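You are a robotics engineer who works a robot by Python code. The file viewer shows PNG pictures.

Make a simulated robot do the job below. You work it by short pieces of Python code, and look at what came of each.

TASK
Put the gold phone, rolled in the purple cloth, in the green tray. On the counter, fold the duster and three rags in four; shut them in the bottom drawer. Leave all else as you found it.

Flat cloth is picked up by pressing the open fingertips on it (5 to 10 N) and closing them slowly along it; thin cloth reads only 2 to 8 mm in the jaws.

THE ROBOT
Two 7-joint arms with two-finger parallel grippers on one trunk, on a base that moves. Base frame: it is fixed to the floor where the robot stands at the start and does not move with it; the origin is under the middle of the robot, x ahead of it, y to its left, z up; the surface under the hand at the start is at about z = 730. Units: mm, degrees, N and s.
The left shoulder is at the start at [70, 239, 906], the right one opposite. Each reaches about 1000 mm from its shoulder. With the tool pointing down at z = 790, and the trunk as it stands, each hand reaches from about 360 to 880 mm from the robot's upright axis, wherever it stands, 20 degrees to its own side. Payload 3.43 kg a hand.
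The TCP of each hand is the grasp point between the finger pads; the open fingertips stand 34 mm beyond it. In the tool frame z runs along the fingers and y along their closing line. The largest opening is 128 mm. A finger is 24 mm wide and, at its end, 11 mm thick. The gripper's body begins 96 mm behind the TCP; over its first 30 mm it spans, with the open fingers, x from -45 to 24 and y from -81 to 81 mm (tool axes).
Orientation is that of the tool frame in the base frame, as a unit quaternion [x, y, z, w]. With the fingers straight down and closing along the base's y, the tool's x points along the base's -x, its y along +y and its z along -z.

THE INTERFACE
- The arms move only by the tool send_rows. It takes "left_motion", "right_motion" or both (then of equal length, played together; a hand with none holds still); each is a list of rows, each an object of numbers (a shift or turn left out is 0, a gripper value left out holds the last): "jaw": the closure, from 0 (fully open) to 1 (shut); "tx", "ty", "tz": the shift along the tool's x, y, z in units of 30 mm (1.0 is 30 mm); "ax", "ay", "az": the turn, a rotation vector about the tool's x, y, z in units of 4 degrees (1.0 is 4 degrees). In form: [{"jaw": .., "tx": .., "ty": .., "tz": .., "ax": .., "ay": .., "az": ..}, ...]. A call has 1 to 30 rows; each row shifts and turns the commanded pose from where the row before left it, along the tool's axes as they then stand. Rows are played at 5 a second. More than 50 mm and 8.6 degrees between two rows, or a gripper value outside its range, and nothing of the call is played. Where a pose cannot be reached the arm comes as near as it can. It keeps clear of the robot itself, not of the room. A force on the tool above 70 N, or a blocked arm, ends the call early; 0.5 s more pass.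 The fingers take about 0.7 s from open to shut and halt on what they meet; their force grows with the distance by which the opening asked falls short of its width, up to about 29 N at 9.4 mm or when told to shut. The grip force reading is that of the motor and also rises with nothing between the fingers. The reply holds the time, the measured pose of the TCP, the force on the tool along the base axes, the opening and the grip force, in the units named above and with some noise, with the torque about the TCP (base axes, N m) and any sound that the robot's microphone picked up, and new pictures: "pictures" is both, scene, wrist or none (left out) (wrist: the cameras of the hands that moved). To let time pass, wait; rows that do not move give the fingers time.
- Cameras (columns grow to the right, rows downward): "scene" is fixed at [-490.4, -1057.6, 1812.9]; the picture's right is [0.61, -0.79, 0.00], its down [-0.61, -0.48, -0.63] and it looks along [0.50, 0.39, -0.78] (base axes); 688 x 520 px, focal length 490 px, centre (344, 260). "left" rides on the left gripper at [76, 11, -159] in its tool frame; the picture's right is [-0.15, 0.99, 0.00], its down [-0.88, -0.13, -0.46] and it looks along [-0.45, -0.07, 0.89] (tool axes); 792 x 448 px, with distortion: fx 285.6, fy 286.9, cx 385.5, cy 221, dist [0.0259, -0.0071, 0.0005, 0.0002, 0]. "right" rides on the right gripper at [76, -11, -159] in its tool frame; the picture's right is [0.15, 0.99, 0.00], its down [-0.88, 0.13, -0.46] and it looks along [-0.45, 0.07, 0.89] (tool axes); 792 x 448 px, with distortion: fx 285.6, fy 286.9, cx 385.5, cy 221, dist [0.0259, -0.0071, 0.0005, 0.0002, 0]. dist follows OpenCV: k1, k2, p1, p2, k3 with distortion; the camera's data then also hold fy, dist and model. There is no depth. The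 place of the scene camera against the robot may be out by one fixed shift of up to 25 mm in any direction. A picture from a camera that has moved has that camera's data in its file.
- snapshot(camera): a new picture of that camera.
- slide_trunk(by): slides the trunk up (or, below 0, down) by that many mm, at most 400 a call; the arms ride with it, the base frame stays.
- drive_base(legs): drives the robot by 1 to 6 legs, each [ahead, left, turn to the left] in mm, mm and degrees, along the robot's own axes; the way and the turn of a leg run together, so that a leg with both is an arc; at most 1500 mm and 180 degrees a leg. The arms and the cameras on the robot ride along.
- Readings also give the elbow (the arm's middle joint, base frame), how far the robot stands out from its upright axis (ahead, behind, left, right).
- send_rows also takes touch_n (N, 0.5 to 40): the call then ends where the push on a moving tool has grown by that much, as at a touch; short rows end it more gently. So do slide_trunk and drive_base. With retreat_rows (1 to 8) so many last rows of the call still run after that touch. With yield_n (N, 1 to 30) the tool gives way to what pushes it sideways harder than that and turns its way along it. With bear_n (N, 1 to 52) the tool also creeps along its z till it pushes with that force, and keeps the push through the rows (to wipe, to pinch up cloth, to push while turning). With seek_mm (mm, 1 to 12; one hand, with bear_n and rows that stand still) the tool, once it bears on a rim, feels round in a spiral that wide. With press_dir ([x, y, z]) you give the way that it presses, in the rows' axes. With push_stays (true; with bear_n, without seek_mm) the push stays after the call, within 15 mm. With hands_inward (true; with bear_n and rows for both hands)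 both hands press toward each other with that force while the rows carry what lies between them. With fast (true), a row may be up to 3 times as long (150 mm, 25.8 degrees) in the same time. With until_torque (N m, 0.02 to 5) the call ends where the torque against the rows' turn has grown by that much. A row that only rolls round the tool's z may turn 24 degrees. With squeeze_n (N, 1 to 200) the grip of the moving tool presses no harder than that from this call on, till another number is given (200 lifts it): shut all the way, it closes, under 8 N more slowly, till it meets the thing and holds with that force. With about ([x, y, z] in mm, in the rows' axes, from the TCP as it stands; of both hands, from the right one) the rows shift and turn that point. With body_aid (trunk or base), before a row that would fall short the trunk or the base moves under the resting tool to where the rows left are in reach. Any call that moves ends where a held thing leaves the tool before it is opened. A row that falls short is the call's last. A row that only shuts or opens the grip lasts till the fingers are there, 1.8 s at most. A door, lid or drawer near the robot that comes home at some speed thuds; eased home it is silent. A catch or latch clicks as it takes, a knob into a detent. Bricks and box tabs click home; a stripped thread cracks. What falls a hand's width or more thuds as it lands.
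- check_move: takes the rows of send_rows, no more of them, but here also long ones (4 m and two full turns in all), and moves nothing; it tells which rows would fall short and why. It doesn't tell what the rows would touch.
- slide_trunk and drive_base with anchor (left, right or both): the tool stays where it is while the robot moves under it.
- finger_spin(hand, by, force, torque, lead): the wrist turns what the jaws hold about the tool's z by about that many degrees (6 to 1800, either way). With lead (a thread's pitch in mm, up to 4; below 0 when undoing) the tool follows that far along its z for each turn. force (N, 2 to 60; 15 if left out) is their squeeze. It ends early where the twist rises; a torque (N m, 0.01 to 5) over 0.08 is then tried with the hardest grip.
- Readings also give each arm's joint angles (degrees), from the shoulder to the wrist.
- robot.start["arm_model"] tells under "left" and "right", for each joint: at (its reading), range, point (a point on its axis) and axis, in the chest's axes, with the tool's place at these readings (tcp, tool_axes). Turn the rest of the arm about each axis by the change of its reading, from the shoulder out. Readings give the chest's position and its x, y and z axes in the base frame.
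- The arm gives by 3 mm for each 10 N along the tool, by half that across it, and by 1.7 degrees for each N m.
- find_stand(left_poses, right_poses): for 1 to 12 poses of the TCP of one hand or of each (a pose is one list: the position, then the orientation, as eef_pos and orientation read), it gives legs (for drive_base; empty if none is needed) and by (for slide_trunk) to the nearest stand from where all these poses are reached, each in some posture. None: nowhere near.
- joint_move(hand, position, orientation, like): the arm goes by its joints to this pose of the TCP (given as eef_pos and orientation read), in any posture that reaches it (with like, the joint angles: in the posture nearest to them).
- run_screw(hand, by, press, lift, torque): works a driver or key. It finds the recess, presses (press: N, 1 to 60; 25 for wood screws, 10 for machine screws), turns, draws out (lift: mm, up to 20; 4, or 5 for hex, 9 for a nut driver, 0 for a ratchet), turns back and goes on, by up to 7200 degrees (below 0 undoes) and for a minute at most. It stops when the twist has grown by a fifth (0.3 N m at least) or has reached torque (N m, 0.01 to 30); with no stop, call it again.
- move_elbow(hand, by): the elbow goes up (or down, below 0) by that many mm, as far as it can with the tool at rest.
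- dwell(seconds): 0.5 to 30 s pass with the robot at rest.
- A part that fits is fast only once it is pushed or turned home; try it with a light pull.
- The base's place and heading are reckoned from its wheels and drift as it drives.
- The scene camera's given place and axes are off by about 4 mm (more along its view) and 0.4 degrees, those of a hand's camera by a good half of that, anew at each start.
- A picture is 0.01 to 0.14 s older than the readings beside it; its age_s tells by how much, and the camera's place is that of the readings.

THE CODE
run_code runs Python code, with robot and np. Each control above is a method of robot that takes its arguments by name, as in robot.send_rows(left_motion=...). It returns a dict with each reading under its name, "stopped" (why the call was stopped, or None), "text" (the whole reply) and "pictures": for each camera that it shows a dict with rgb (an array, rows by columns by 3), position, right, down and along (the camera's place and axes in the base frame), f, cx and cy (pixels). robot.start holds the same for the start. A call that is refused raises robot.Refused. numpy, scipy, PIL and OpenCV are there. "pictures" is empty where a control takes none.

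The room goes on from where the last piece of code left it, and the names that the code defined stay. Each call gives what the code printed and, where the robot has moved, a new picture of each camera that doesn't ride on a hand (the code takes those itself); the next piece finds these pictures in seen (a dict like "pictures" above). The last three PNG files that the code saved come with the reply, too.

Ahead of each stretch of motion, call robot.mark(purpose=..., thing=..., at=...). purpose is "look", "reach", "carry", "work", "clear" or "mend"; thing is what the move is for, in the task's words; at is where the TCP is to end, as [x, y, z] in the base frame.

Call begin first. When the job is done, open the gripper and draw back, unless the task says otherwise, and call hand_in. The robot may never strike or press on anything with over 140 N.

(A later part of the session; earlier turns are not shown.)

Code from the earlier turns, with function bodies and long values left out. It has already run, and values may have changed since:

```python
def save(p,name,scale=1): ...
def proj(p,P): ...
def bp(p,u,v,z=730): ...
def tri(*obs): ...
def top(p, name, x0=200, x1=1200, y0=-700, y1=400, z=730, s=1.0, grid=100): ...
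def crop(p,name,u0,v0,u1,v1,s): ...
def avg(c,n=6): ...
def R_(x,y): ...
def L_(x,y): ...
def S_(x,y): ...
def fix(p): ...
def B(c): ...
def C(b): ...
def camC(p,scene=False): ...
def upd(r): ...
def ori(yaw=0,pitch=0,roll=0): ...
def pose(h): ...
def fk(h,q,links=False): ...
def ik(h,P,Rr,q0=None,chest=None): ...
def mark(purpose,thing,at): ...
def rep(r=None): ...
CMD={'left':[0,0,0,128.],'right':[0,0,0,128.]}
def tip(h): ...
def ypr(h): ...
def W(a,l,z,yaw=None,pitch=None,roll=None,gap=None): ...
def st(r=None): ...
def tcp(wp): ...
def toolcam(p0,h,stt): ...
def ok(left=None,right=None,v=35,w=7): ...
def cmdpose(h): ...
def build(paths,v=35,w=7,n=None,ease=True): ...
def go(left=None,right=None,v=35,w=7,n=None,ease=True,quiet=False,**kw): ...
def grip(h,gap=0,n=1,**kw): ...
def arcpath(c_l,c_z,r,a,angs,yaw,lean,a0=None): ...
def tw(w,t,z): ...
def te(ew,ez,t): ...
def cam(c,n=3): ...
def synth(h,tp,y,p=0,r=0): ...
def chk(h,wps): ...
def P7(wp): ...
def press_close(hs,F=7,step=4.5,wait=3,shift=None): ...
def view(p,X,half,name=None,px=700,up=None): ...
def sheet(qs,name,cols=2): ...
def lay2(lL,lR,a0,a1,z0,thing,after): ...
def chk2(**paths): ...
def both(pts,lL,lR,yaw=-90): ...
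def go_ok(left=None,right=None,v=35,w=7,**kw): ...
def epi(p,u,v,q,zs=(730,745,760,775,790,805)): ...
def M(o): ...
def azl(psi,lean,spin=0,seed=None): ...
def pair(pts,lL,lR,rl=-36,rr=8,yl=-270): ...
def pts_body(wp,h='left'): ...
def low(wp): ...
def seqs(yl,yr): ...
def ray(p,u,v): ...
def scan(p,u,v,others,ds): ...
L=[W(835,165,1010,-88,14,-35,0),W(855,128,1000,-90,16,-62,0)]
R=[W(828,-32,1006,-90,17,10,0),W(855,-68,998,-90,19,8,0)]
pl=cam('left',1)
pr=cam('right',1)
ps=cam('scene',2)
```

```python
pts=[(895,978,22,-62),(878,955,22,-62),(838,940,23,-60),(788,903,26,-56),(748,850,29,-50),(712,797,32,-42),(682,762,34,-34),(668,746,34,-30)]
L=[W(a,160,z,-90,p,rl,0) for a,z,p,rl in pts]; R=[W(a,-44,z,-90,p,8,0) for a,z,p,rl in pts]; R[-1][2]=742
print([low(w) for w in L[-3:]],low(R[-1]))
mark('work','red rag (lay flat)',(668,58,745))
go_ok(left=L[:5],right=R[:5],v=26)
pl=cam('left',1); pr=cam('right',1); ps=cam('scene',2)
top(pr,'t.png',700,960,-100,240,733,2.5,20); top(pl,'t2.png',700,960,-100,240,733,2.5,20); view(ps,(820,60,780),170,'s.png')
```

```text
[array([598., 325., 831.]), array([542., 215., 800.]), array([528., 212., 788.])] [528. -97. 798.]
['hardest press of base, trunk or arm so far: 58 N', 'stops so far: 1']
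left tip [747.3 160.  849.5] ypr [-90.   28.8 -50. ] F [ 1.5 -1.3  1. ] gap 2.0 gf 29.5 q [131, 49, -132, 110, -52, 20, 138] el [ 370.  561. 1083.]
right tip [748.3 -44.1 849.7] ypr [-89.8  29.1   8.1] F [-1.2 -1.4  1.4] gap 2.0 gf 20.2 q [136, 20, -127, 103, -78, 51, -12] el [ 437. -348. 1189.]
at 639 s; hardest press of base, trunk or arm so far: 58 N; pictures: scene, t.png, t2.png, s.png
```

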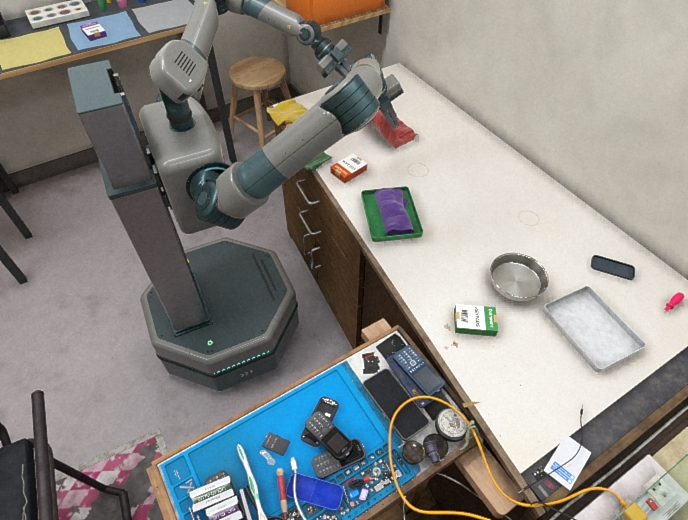

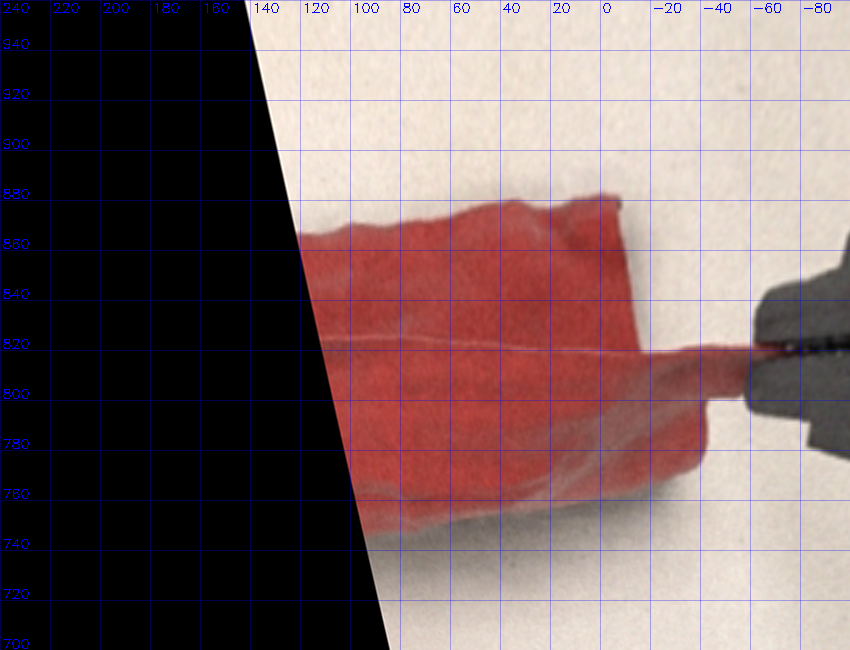

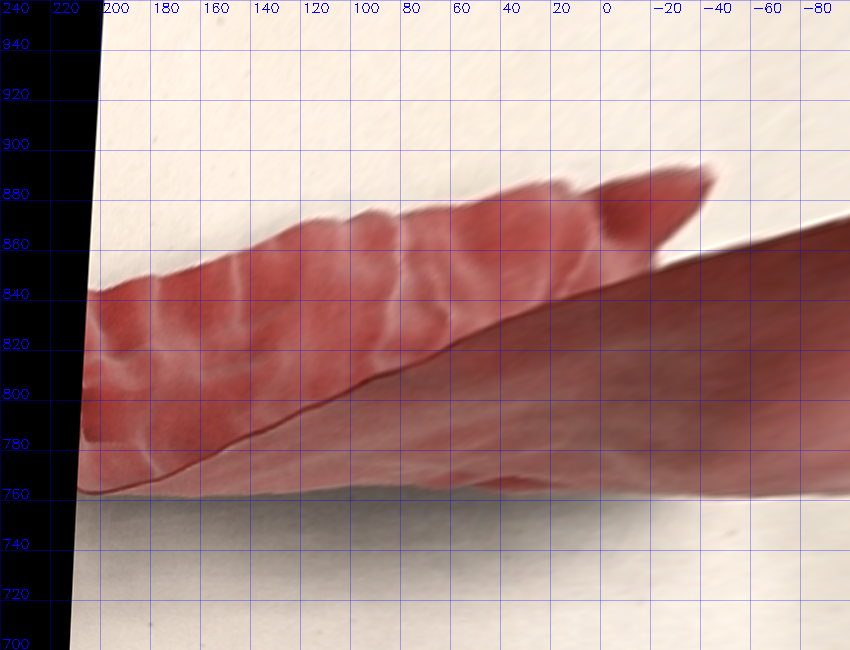

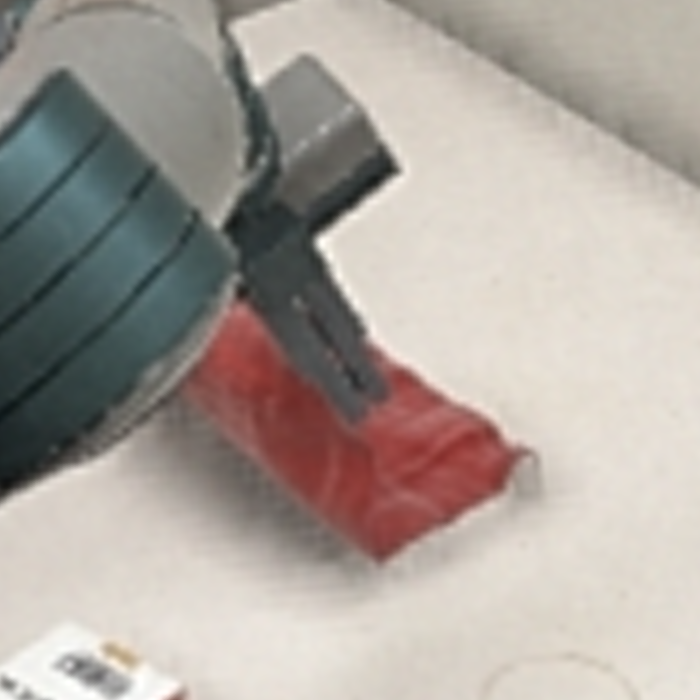

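```python
L=[W(700,160,797,-90,31,-42,0),W(662,160,763,-90,32,-34,0),W(642,160,746,-90,32,-30,0)]
R=[W(712,-43,797,-88,32,8,0),W(682,-42,762,-85,34,8,0),W(668,-42,742,-83,34,8,0)]
go_ok(left=L,right=R,v=22)
CMD['left'][3]=2;CMD['right'][3]=2
L=[W(640,161,747,-90,31,-30,16),W(630,172,768,-90,26,-26,16),W(650,190,805,-88,16,-16,30),W(725,195,815,-82,3,-3,48)]
R=[W(666,-42,743,-83,34,8,16),W(653,-43,764,-83,28,8,16),W(680,-35,805,-82,16,4,30),W(762,-12,815,-81,3,0,48)]
mark('clear','red rag',(740,90,815))
go_ok(left=L,right=R,v=24)
pl=cam('left',2); pr=cam('right',2); ps=cam('scene',3)
top(pr,'t.png',580,920,-80,280,733,2.5,20); top(pl,'t2.png',580,920,-80,280,733,2.5,20); view(ps,(760,90,740),190,'s.png')
```

```text
['hardest press of base, trunk or arm so far: 58 N', 'stops so far: 1']
left tip [642.7 159.2 746.1] ypr [-90.1  32.2 -30.4] F [ 2.5 -0.6  1.5] gap 2.0 gf 28.8 q [52, 40, -32, 134, -116, 95, 167] el [415. 516. 723.]
right tip [668.8 -42.2 741.8] ypr [-83.5  34.3   8. ] F [-1.2 -1.2  1.7] gap 2.0 gf 20.3 q [128, 21, -126, 126, -112, 54, 19] el [ 469. -356. 1146.]
['hardest press of base, trunk or arm so far: 58 N', 'stops so far: 1']
left tip [725.2 194.6 815.1] ypr [-81.9   3.   -2.7] F [ 0.7 -0.3 -0.1] gap 48.9 gf 0.1 q [97, 31, -72, 87, -86, 108, 155] el [509. 450. 960.]
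right tip [761.7 -11.  814.9] ypr [-80.8   3.   -0.1] F [ 0.3 -0.2  0.9] gap 48.9 gf 0.0 q [121, 8, -117, 69, -56, 81, -47] el [ 512. -258. 1111.]
at 647 s; hardest press of base, trunk or arm so far: 58 N; pictures: scene, t.png, t2.png, s.png
```

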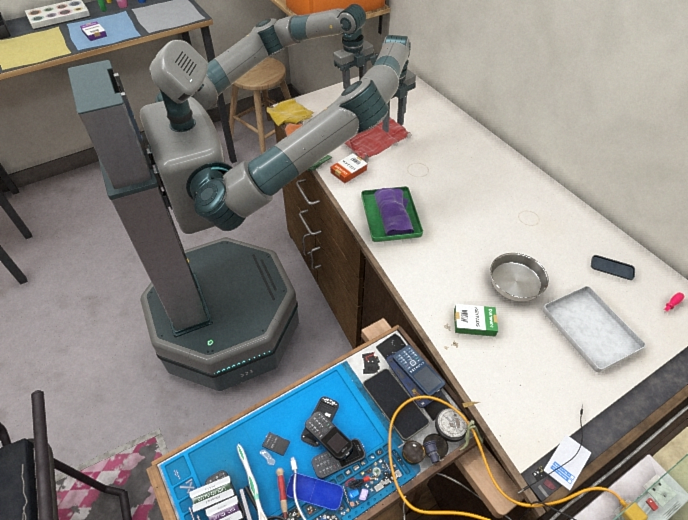

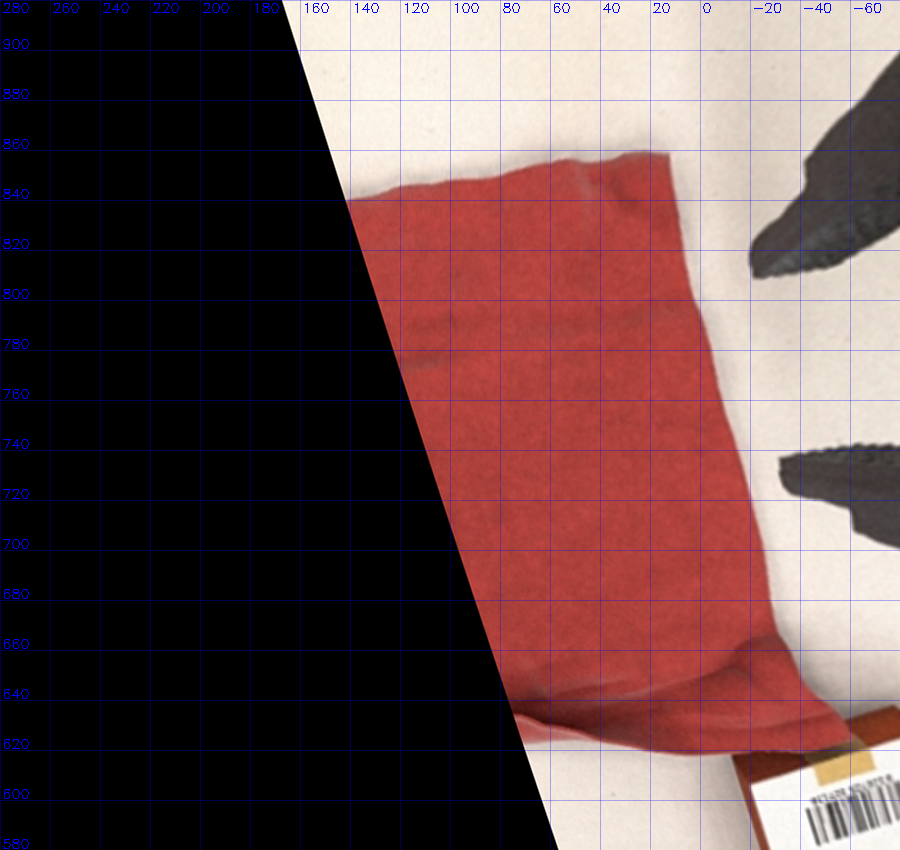

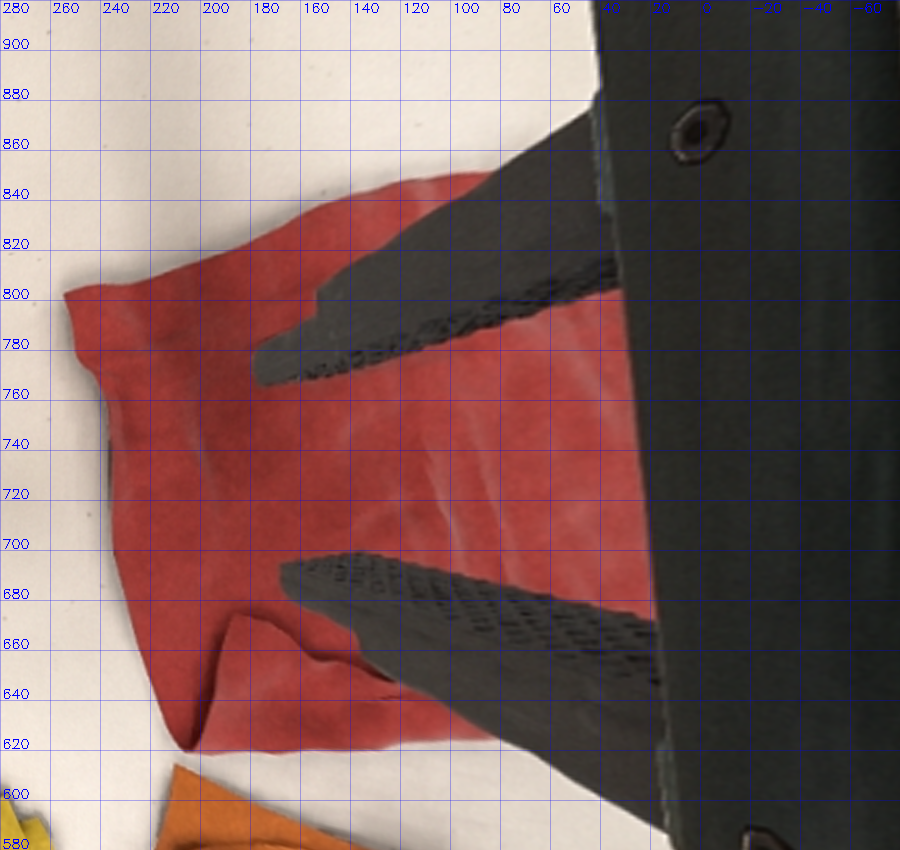

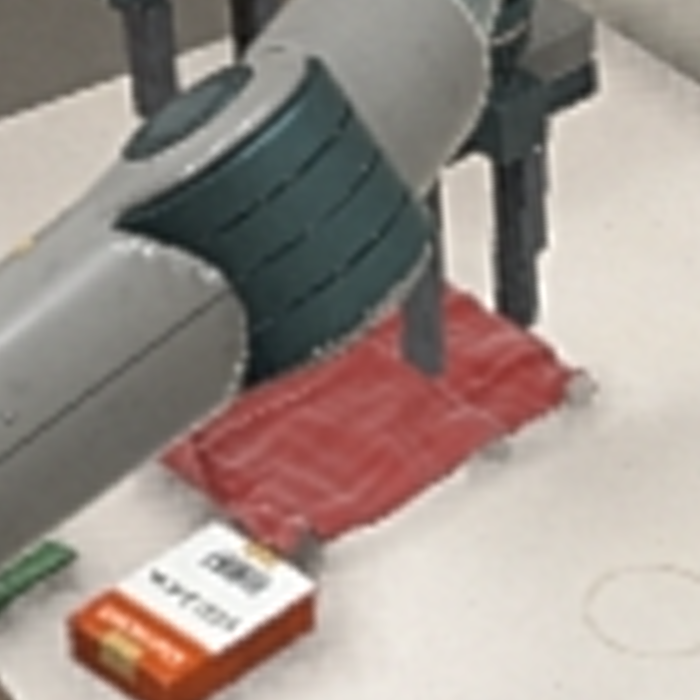

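```python
L=[W(705,225,815,-170,0,0,44),W(685,217,775,-255,0,0,42)]
R=[W(748,-5,805,-79,2,0,46),W(733,0,775,-77,0,0,46)]
Lf=[W(684,216,735,-255,0,0,42),W(700,214,845,-257,3,-4,0),W(822,240,852,-270,22,-5,0),W(705,240,744,-270,43,-5,0),W(685,242,762,-270,36,-5,16)]
Rf=[W(733,0,735,-77,0,0,46),W(742,-2,845,-77,3,4,0),W(822,20,852,-90,22,5,0),W(705,20,744,-90,43,5,0),W(685,20,762,-90,36,5,16)]
print(chk2(left=L+Lf,right=R+Rf))
mark('reach','red rag (first fold)',(709,108,734))
go_ok(left=L,right=R,v=24,w=8)
pl=cam('left',2); pr=cam('right',2)
top(pr,'t.png',580,920,-80,280,733,2.5,20); top(pl,'t2.png',580,920,-80,280,733,2.5,20)
```

```text
every row is in reach
['hardest press of base, trunk or arm so far: 58 N', 'stops so far: 1']
left tip [684.7 217.  774.8] ypr [-255.    -0.1   -0.2] F [ 0.4 -0.  -0.4] gap 42.9 gf 0.0 q [100, 37, -82, 96, -81, 102, -15] el [487. 484. 971.]
right tip [733.4   0.6 774.8] ypr [-77.    0.1   0.2] F [0.5 0.1 0.8] gap 45.9 gf 0.0 q [118, 9, -117, 75, -57, 78, -47] el [ 520. -263. 1096.]
at 652 s; hardest press of base, trunk or arm so far: 58 N; pictures: scene, t.png, t2.png
```

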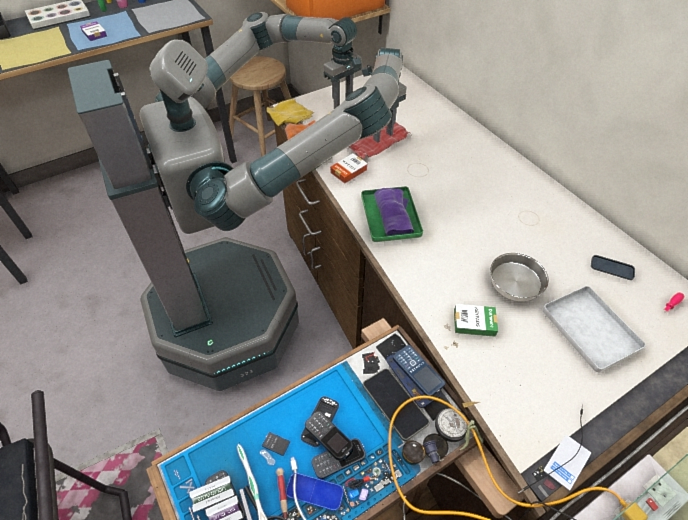

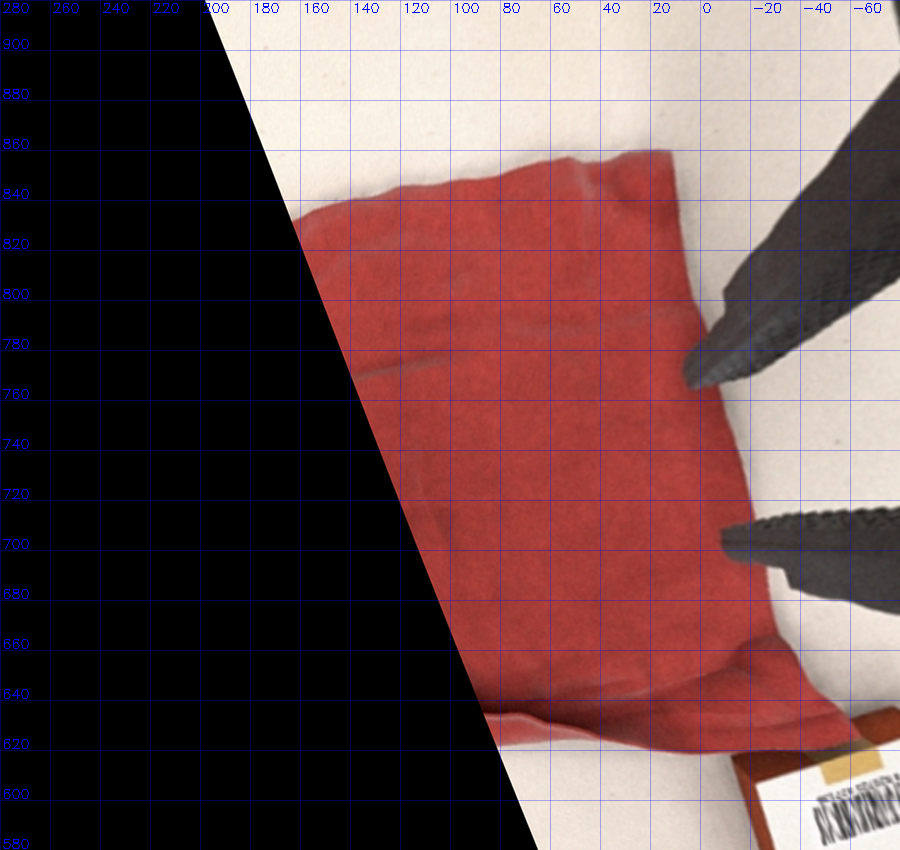

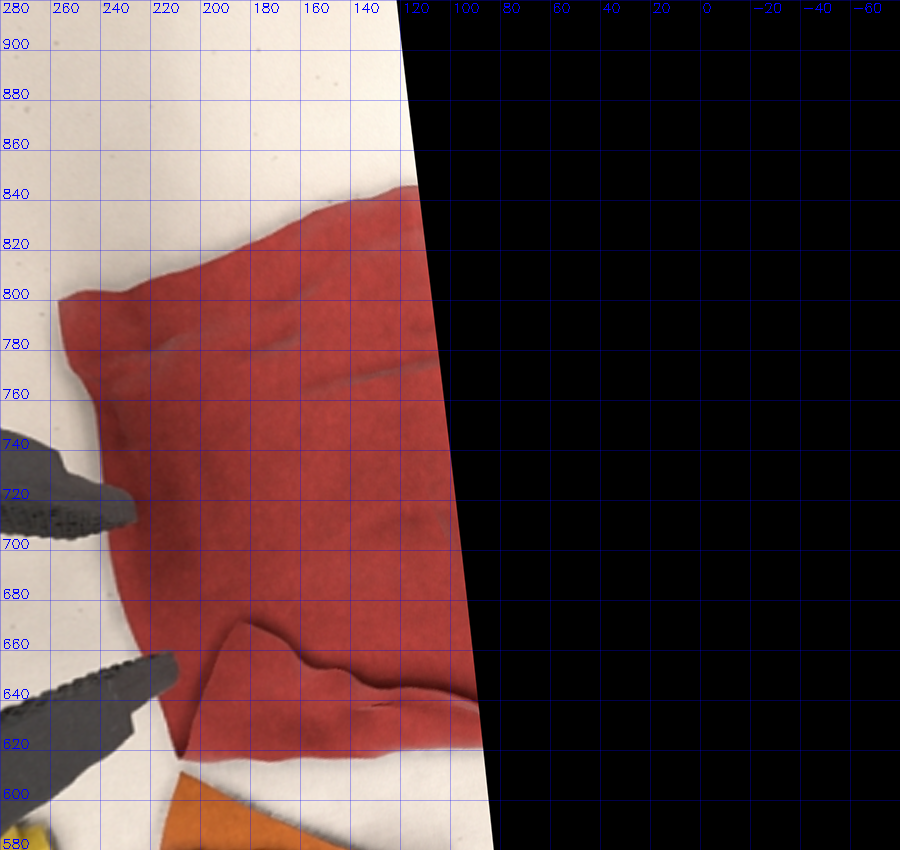

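```python
go_ok(left=[W(680,217,735,-254,0,0,42)],right=[W(732,0,735,-77,0,0,46)],v=16)
r=press_close(['left','right'],F=7,step=5,wait=2,shift={'left':(1,0),'right':(1,0)})
pl=cam('left',2); pr=cam('right',2)
top(pr,'t.png',580,920,-80,280,733,2.5,20); top(pl,'t2.png',580,920,-80,280,733,2.5,20)
```

```text
['hardest press of base, trunk or arm so far: 58 N', 'stops so far: 1']
left tip [680.5 217.4 735.4] ypr [-254.2   -0.1    0.2] F [ 0.1 -0.  -0.1] gap 42.9 gf 0.2 q [96, 38, -84, 98, -84, 99, -13] el [486. 490. 950.]
right tip [731.8  -0.1 735.2] ypr [-77.   -0.1  -0.2] F [ 0.4 -0.1  1.1] gap 45.9 gf 0.0 q [116, 9, -118, 77, -59, 75, -45] el [ 529. -264. 1078.]
took 19.0
left tip [681.  217.1 731.7] ypr [-254.2    0.3   -0.1] F [0.9 0.4 7.2] gap 2.6 gf 13.9 q [96, 38, -83, 98, -84, 99, -13] el [486. 490. 946.]
right tip [732.1  -0.3 731.1] ypr [-77.1  -0.1  -0.2] F [-0.3 -0.1  7. ] gap 2.6 gf 13.7 q [115, 9, -118, 77, -60, 75, -45] el [ 530. -265. 1074.]
at 673 s; hardest press of base, trunk or arm so far: 58 N; pictures: scene, t.png, t2.png
```

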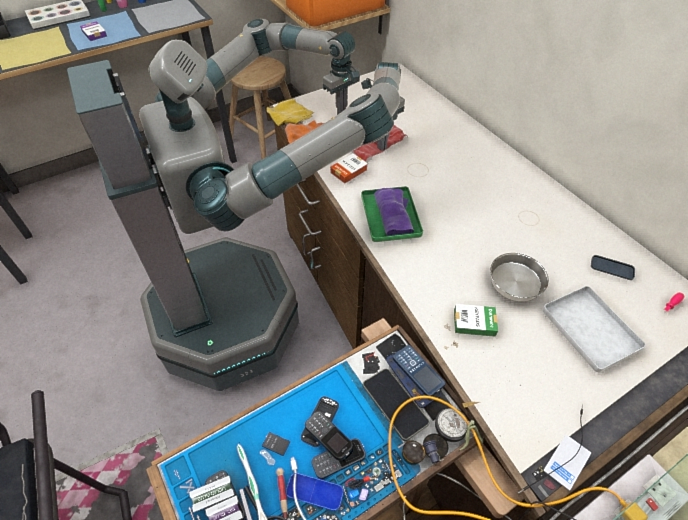

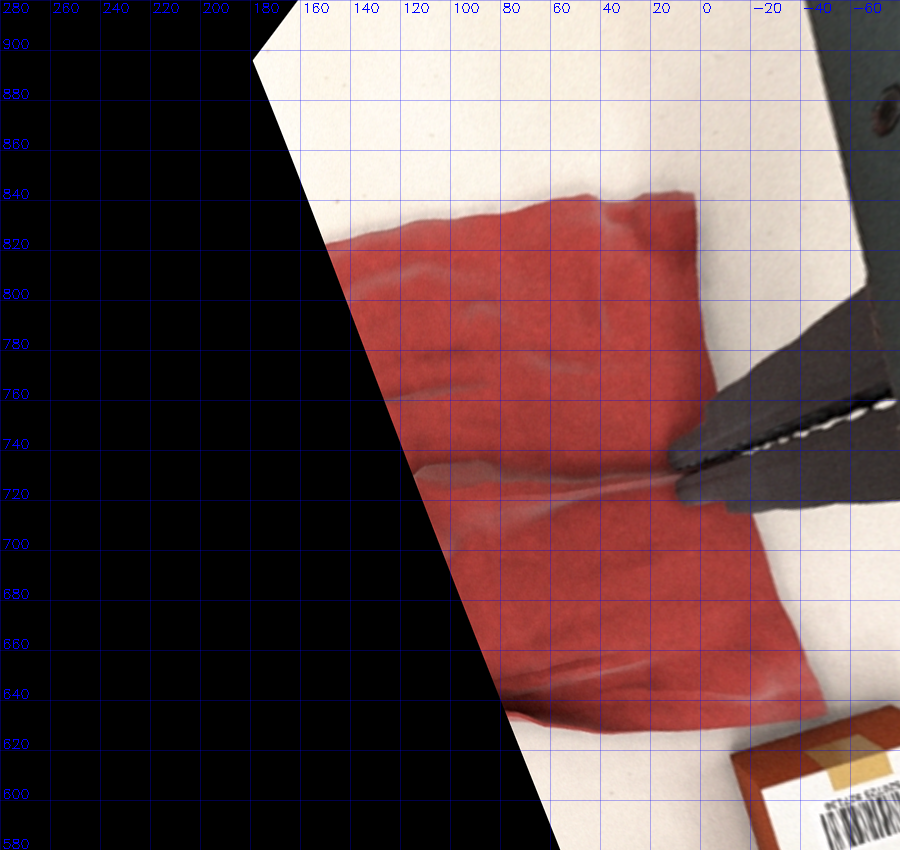

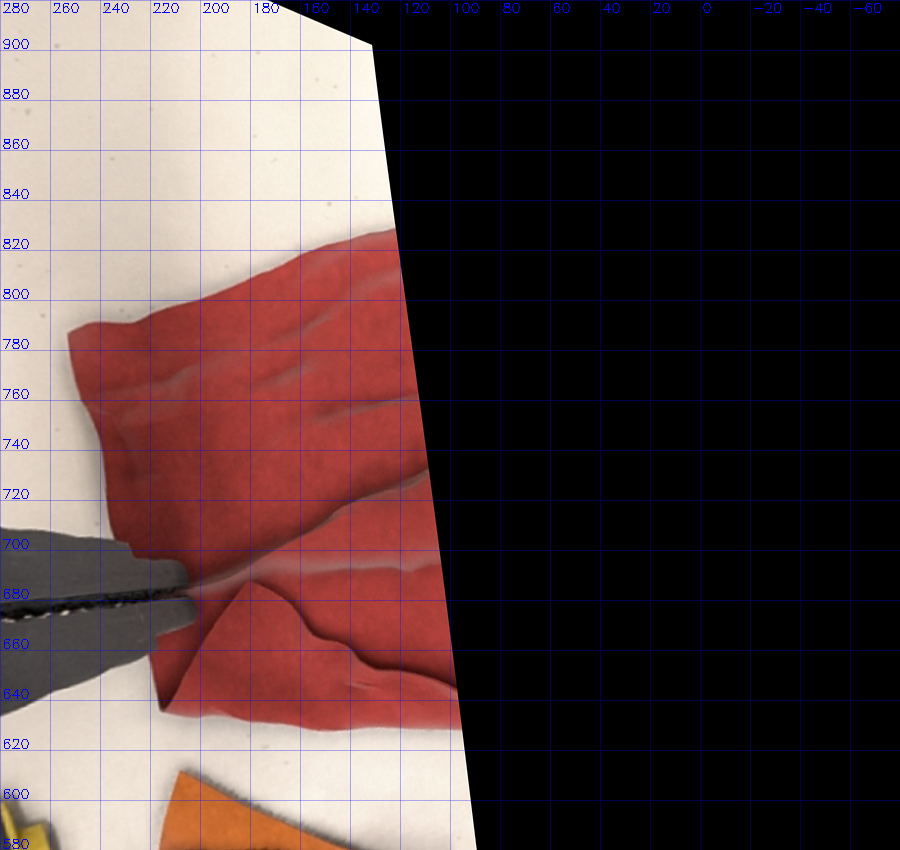

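```python
L=[W(683,217,775,-254,0,-1,0),W(698,217,835,-257,3,-3,0),W(760,226,862,-264,12,-4,0),W(825,236,858,-270,22,-4,0)]
R=[W(733,0,775,-77,0,1,0),W(742,-2,835,-77,3,3,0),W(785,3,862,-84,12,4,0),W(825,12,858,-90,22,4,0)]
mark('work','red rag (first fold)',(825,124,858))
go_ok(left=L,right=R,v=26)
pl=cam('left',1); pr=cam('right',1); ps=cam('scene',2)
view(pl,(825,160,800),130,'l.png',px=900); view(pr,(825,90,800),130,'r.png',px=700); view(ps,(825,124,800),170,'s.png')
```

```text
['hardest press of base, trunk or arm so far: 58 N', 'stops so far: 1']
left tip [825.9 235.9 857. ] ypr [-270.    21.6   -3.7] F [ 0.2  0.1 -0.2] gap 2.5 gf 13.4 q [105, 35, -82, 82, -94, 90, -42] el [ 487.  471. 1005.]
right tip [824.3  12.6 857.2] ypr [-89.6  21.6   4.4] F [-0.6 -1.3  1.2] gap 2.6 gf 13.7 q [124, 9, -118, 73, -67, 66, -32] el [ 497. -262. 1136.]
at 677 s; hardest press of base, trunk or arm so far: 58 N; pictures: scene, l.png, r.png, s.png
```

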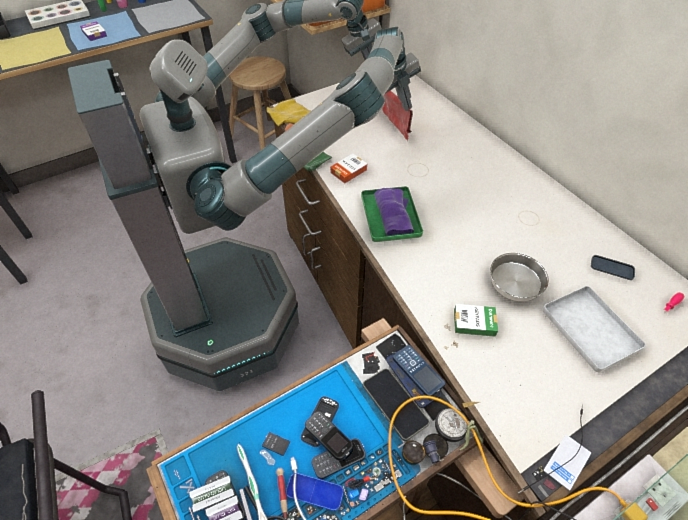

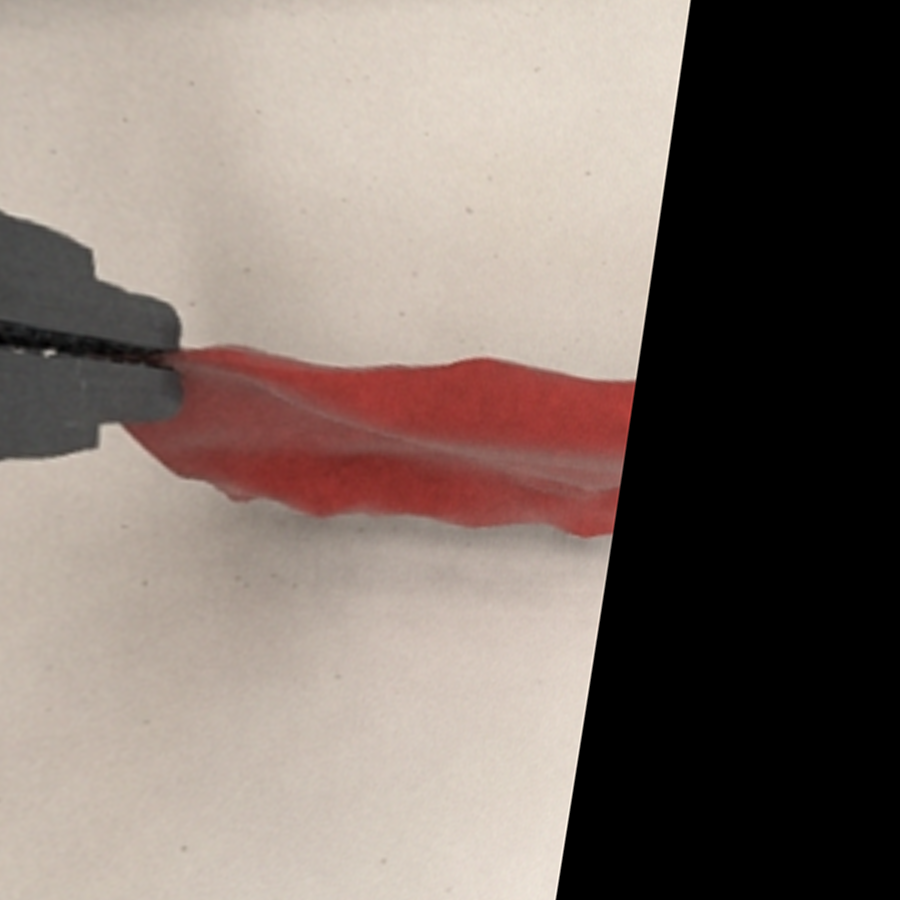

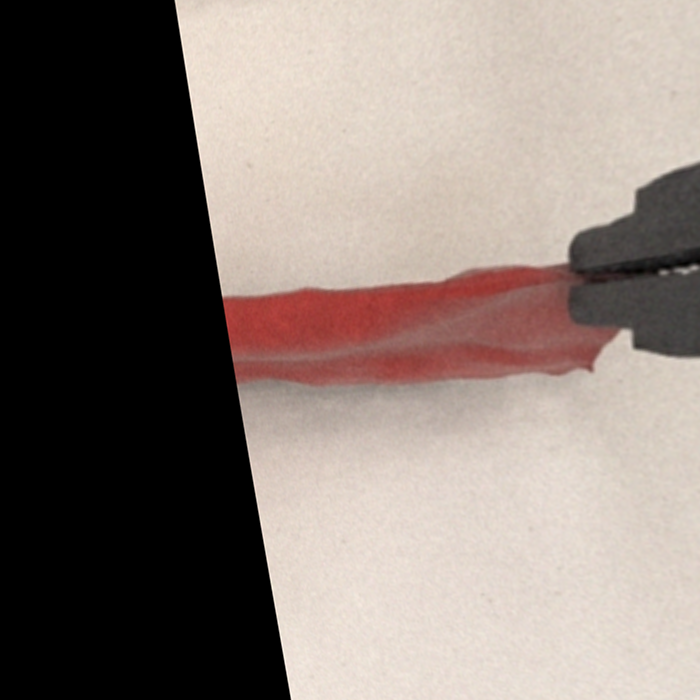

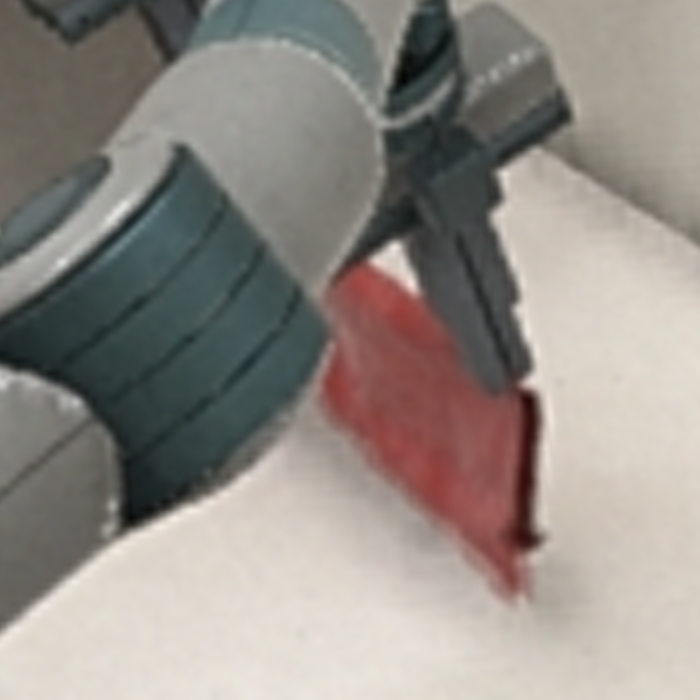

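```python
pts=[(800,838,29),(770,814,36),(730,775,41),(702,744,43)]
L=[W(a,236,z,-270,p,-4,0) for a,z,p in pts]; R=[W(a,12,z,-90,p,4,0) for a,z,p in pts]
print(low(L[-1]),low(R[-1]))
mark('work','red rag (first fold)',(702,124,744))
go_ok(left=L,right=R,v=22)
pl=cam('left',2); pr=cam('right',2)
top(pr,'t.png',640,900,-40,320,733,2.5,20); top(pl,'t2.png',640,900,-40,320,733,2.5,20)
```

```text
[554. 284. 781.] [554. -36. 781.]
['hardest press of base, trunk or arm so far: 58 N', 'stops so far: 1']
left tip [702.2 235.9 743.1] ypr [-270.2   43.    -4.3] F [ 0.7 -0.   0.9] gap 2.6 gf 14.0 q [94, 52, -88, 131, -127, 81, -7] el [416. 573. 926.]
right tip [703.1  11.8 743.9] ypr [-90.   43.2   3.8] F [-1.4 -1.8  1.9] gap 2.6 gf 13.6 q [128, 8, -128, 121, -118, 59, 35] el [ 484. -262. 1157.]
at 679 s; hardest press of base, trunk or arm so far: 58 N; pictures: scene, t.png, t2.png
```

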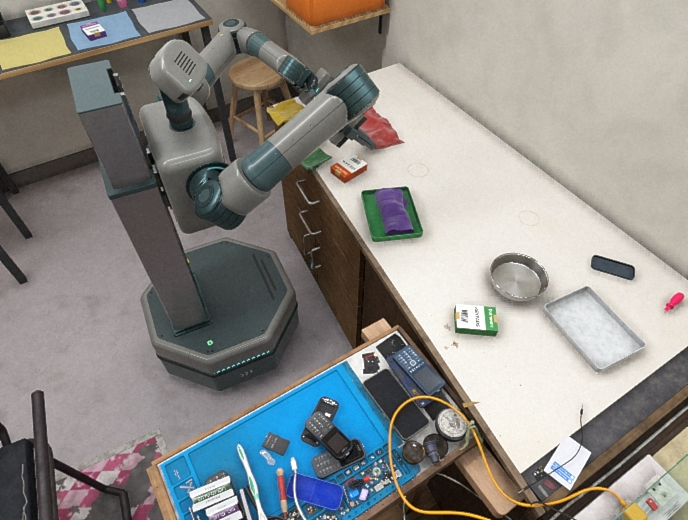

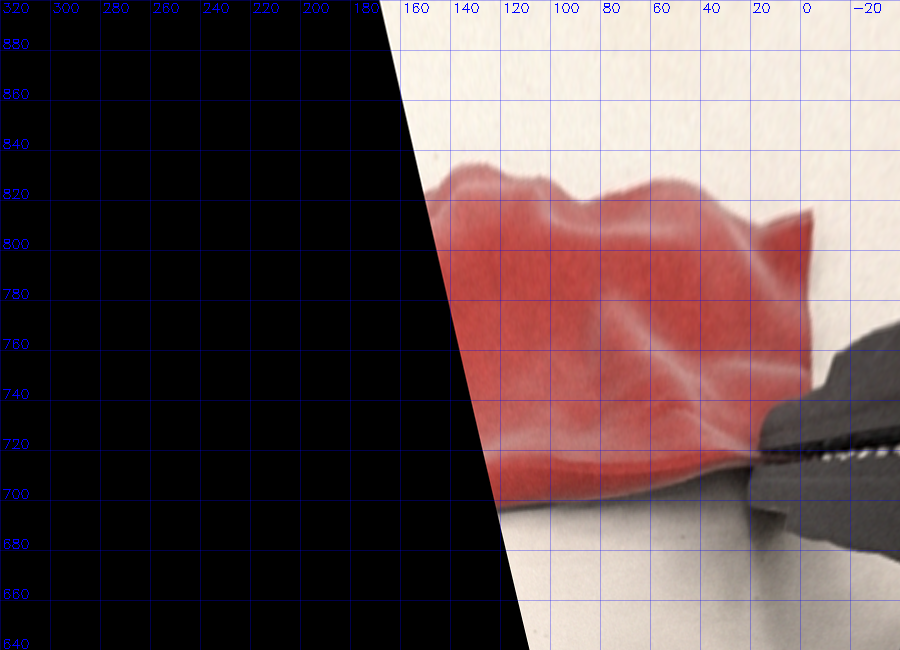

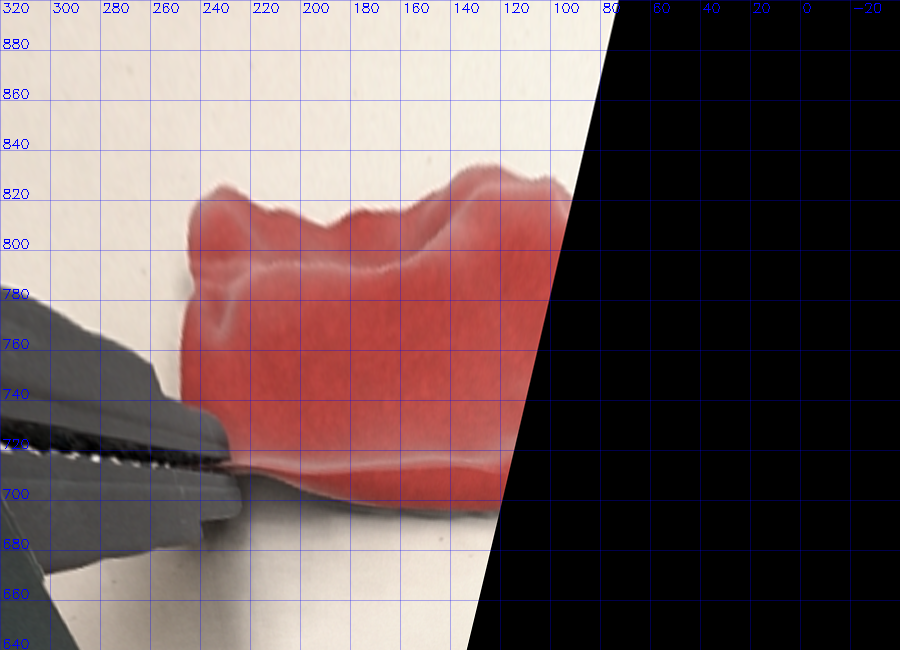

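```python
ps=cam('scene',6)
view(ps,(770,100,745),120,'s.png',px=900); view(pl,(770,190,745),90,'l.png',px=800); view(pr,(770,60,745),90,'r.png',px=800)
print(tri((pl,*proj(pl,np.array([834,127,733.]))),(pr,*proj(pr,np.array([835,132,733.])))))
```

```text
(array([820.6, 129. , 740.7]), [0.4028236555969931, 0.43986415077686086])
at 679 s; hardest press of base, trunk or arm so far: 58 N; pictures: s.png, l.png, r.png
```

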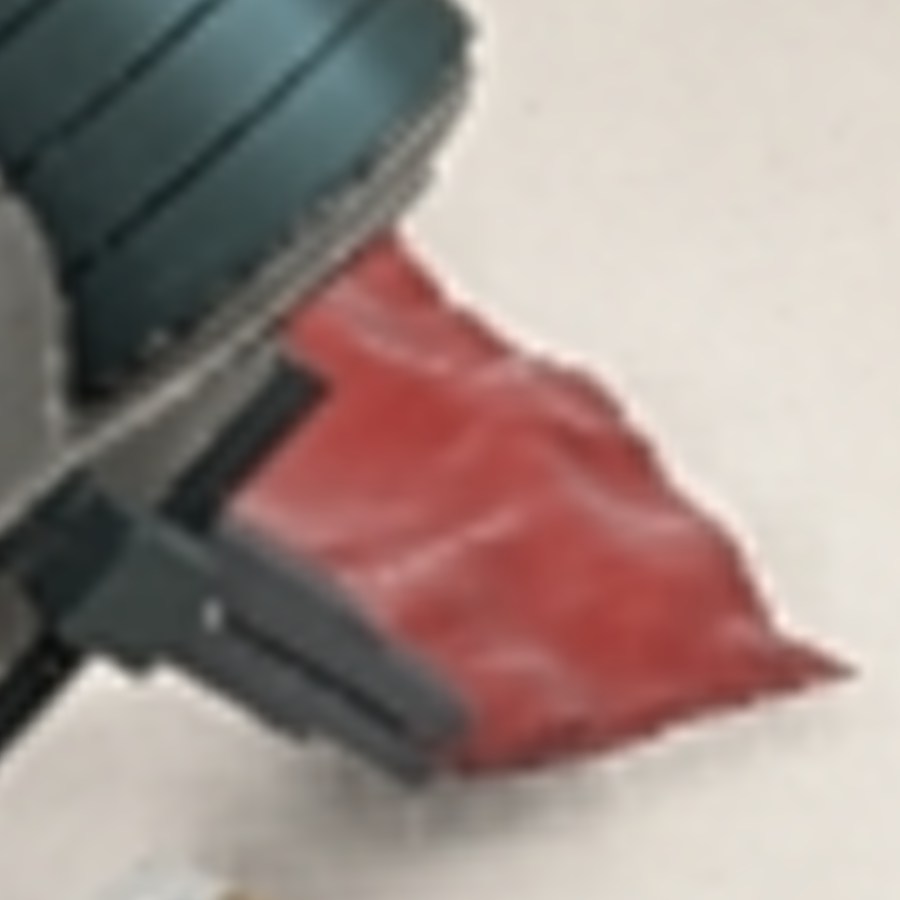

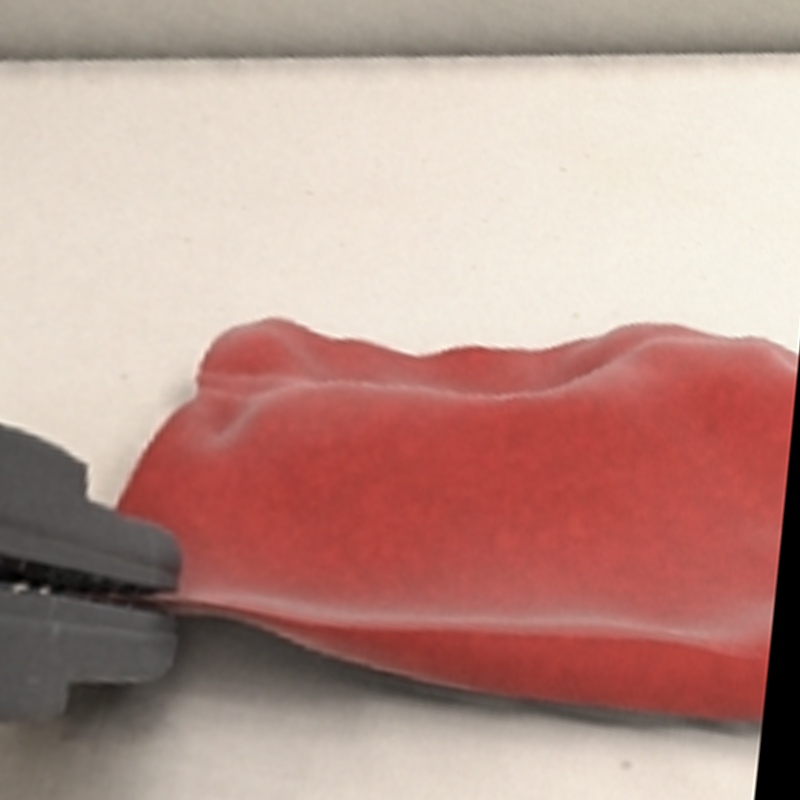

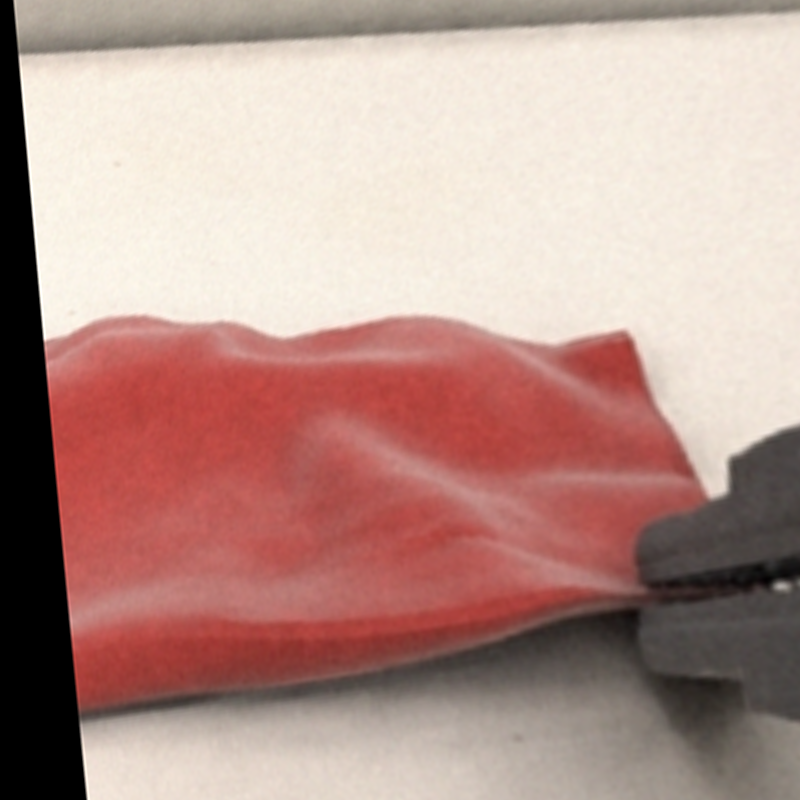

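```python
pts=[(722,775,40),(748,806,36)]
L=[W(a,236,z,-270,p,-4,0) for a,z,p in pts]; R=[W(a,12,z,-90,p,4,0) for a,z,p in pts]
mark('look','red rag (first fold)',(748,124,806))
go_ok(left=L,right=R,v=20)
pl=cam('left',2); pr=cam('right',2); ps=cam('scene',3)
view(pl,(760,190,750),90,'l.png',px=800); view(pr,(760,60,750),90,'r.png',px=800); view(ps,(770,100,760),140,'s.png',px=700)
```

```text
['hardest press of base, trunk or arm so far: 58 N', 'stops so far: 1']
left tip [747.4 236.5 806.2] ypr [-269.6   36.4   -3.7] F [ 0.7 -0.2 -0.1] gap 2.5 gf 13.5 q [101, 48, -84, 116, -110, 82, -20] el [436. 548. 967.]
right tip [747.6  11.7 806.9] ypr [-90.   36.3   4.1] F [-1.5 -2.1  1.6] gap 2.6 gf 13.8 q [132, 11, -126, 107, -95, 52, 8] el [ 464. -282. 1179.]
at 681 s; hardest press of base, trunk or arm so far: 58 N; pictures: scene, l.png, r.png, s.png
```

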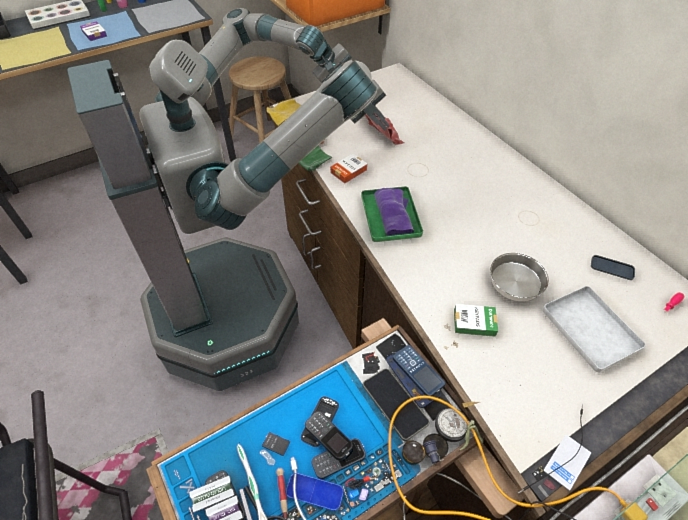

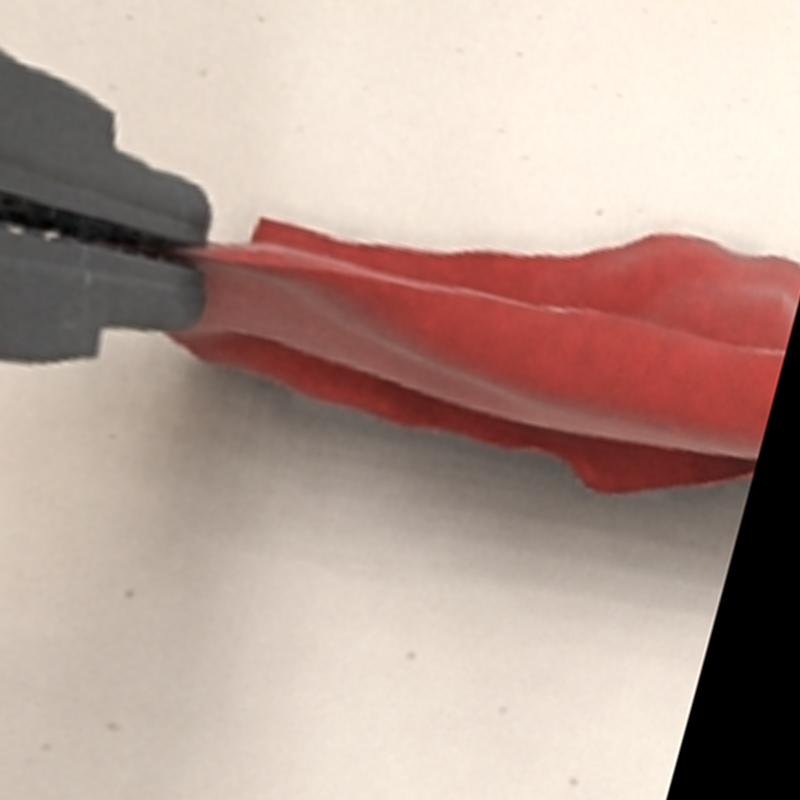

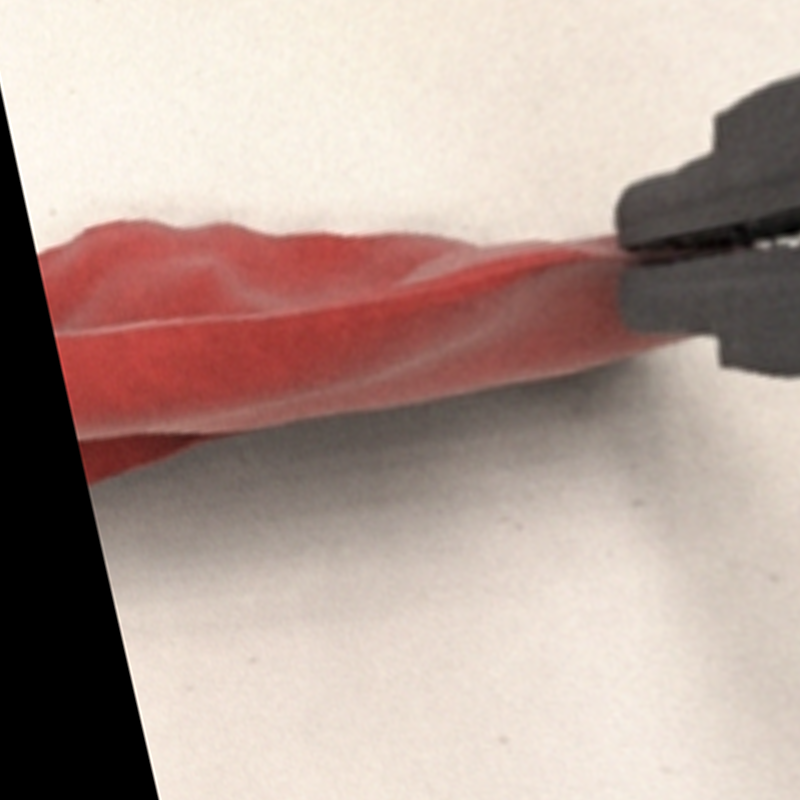

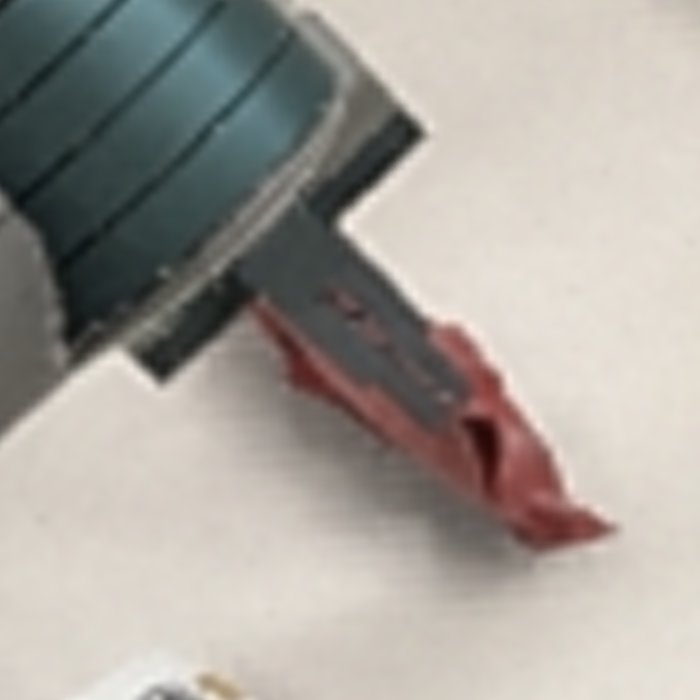

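```python
pts=[(790,845,38),(850,866,42),(905,860,44)]
L=[W(a,237,z,-270,p,-4,0) for a,z,p in pts]; R=[W(a,12,z,-90,p,4,0) for a,z,p in pts]
mark('mend','red rag (first fold)',(905,124,860))
go_ok(left=L,right=R,v=26)
pl=cam('left',1); pr=cam('right',1); ps=cam('scene',2)
view(pl,(915,190,790),100,'l.png',px=800); view(pr,(915,60,790),100,'r.png',px=800); view(ps,(915,100,800),140,'s.png',px=700)
```

```text
['hardest press of base, trunk or arm so far: 58 N', 'stops so far: 1']
left tip [905.  236.6 859.9] ypr [-269.9   43.8   -4. ] F [ 0.3 -0.3  0.4] gap 2.6 gf 14.3 q [101, 37, -84, 88, -114, 73, -36] el [485. 485. 978.]
right tip [904.4  10.9 860. ] ypr [-90.4  43.7   3.6] F [-1.5 -2.1  1.7] gap 2.6 gf 13.9 q [125, 7, -125, 78, -92, 51, -12] el [ 500. -253. 1134.]
at 684 s; hardest press of base, trunk or arm so far: 58 N; pictures: scene, l.png, r.png, s.png
```

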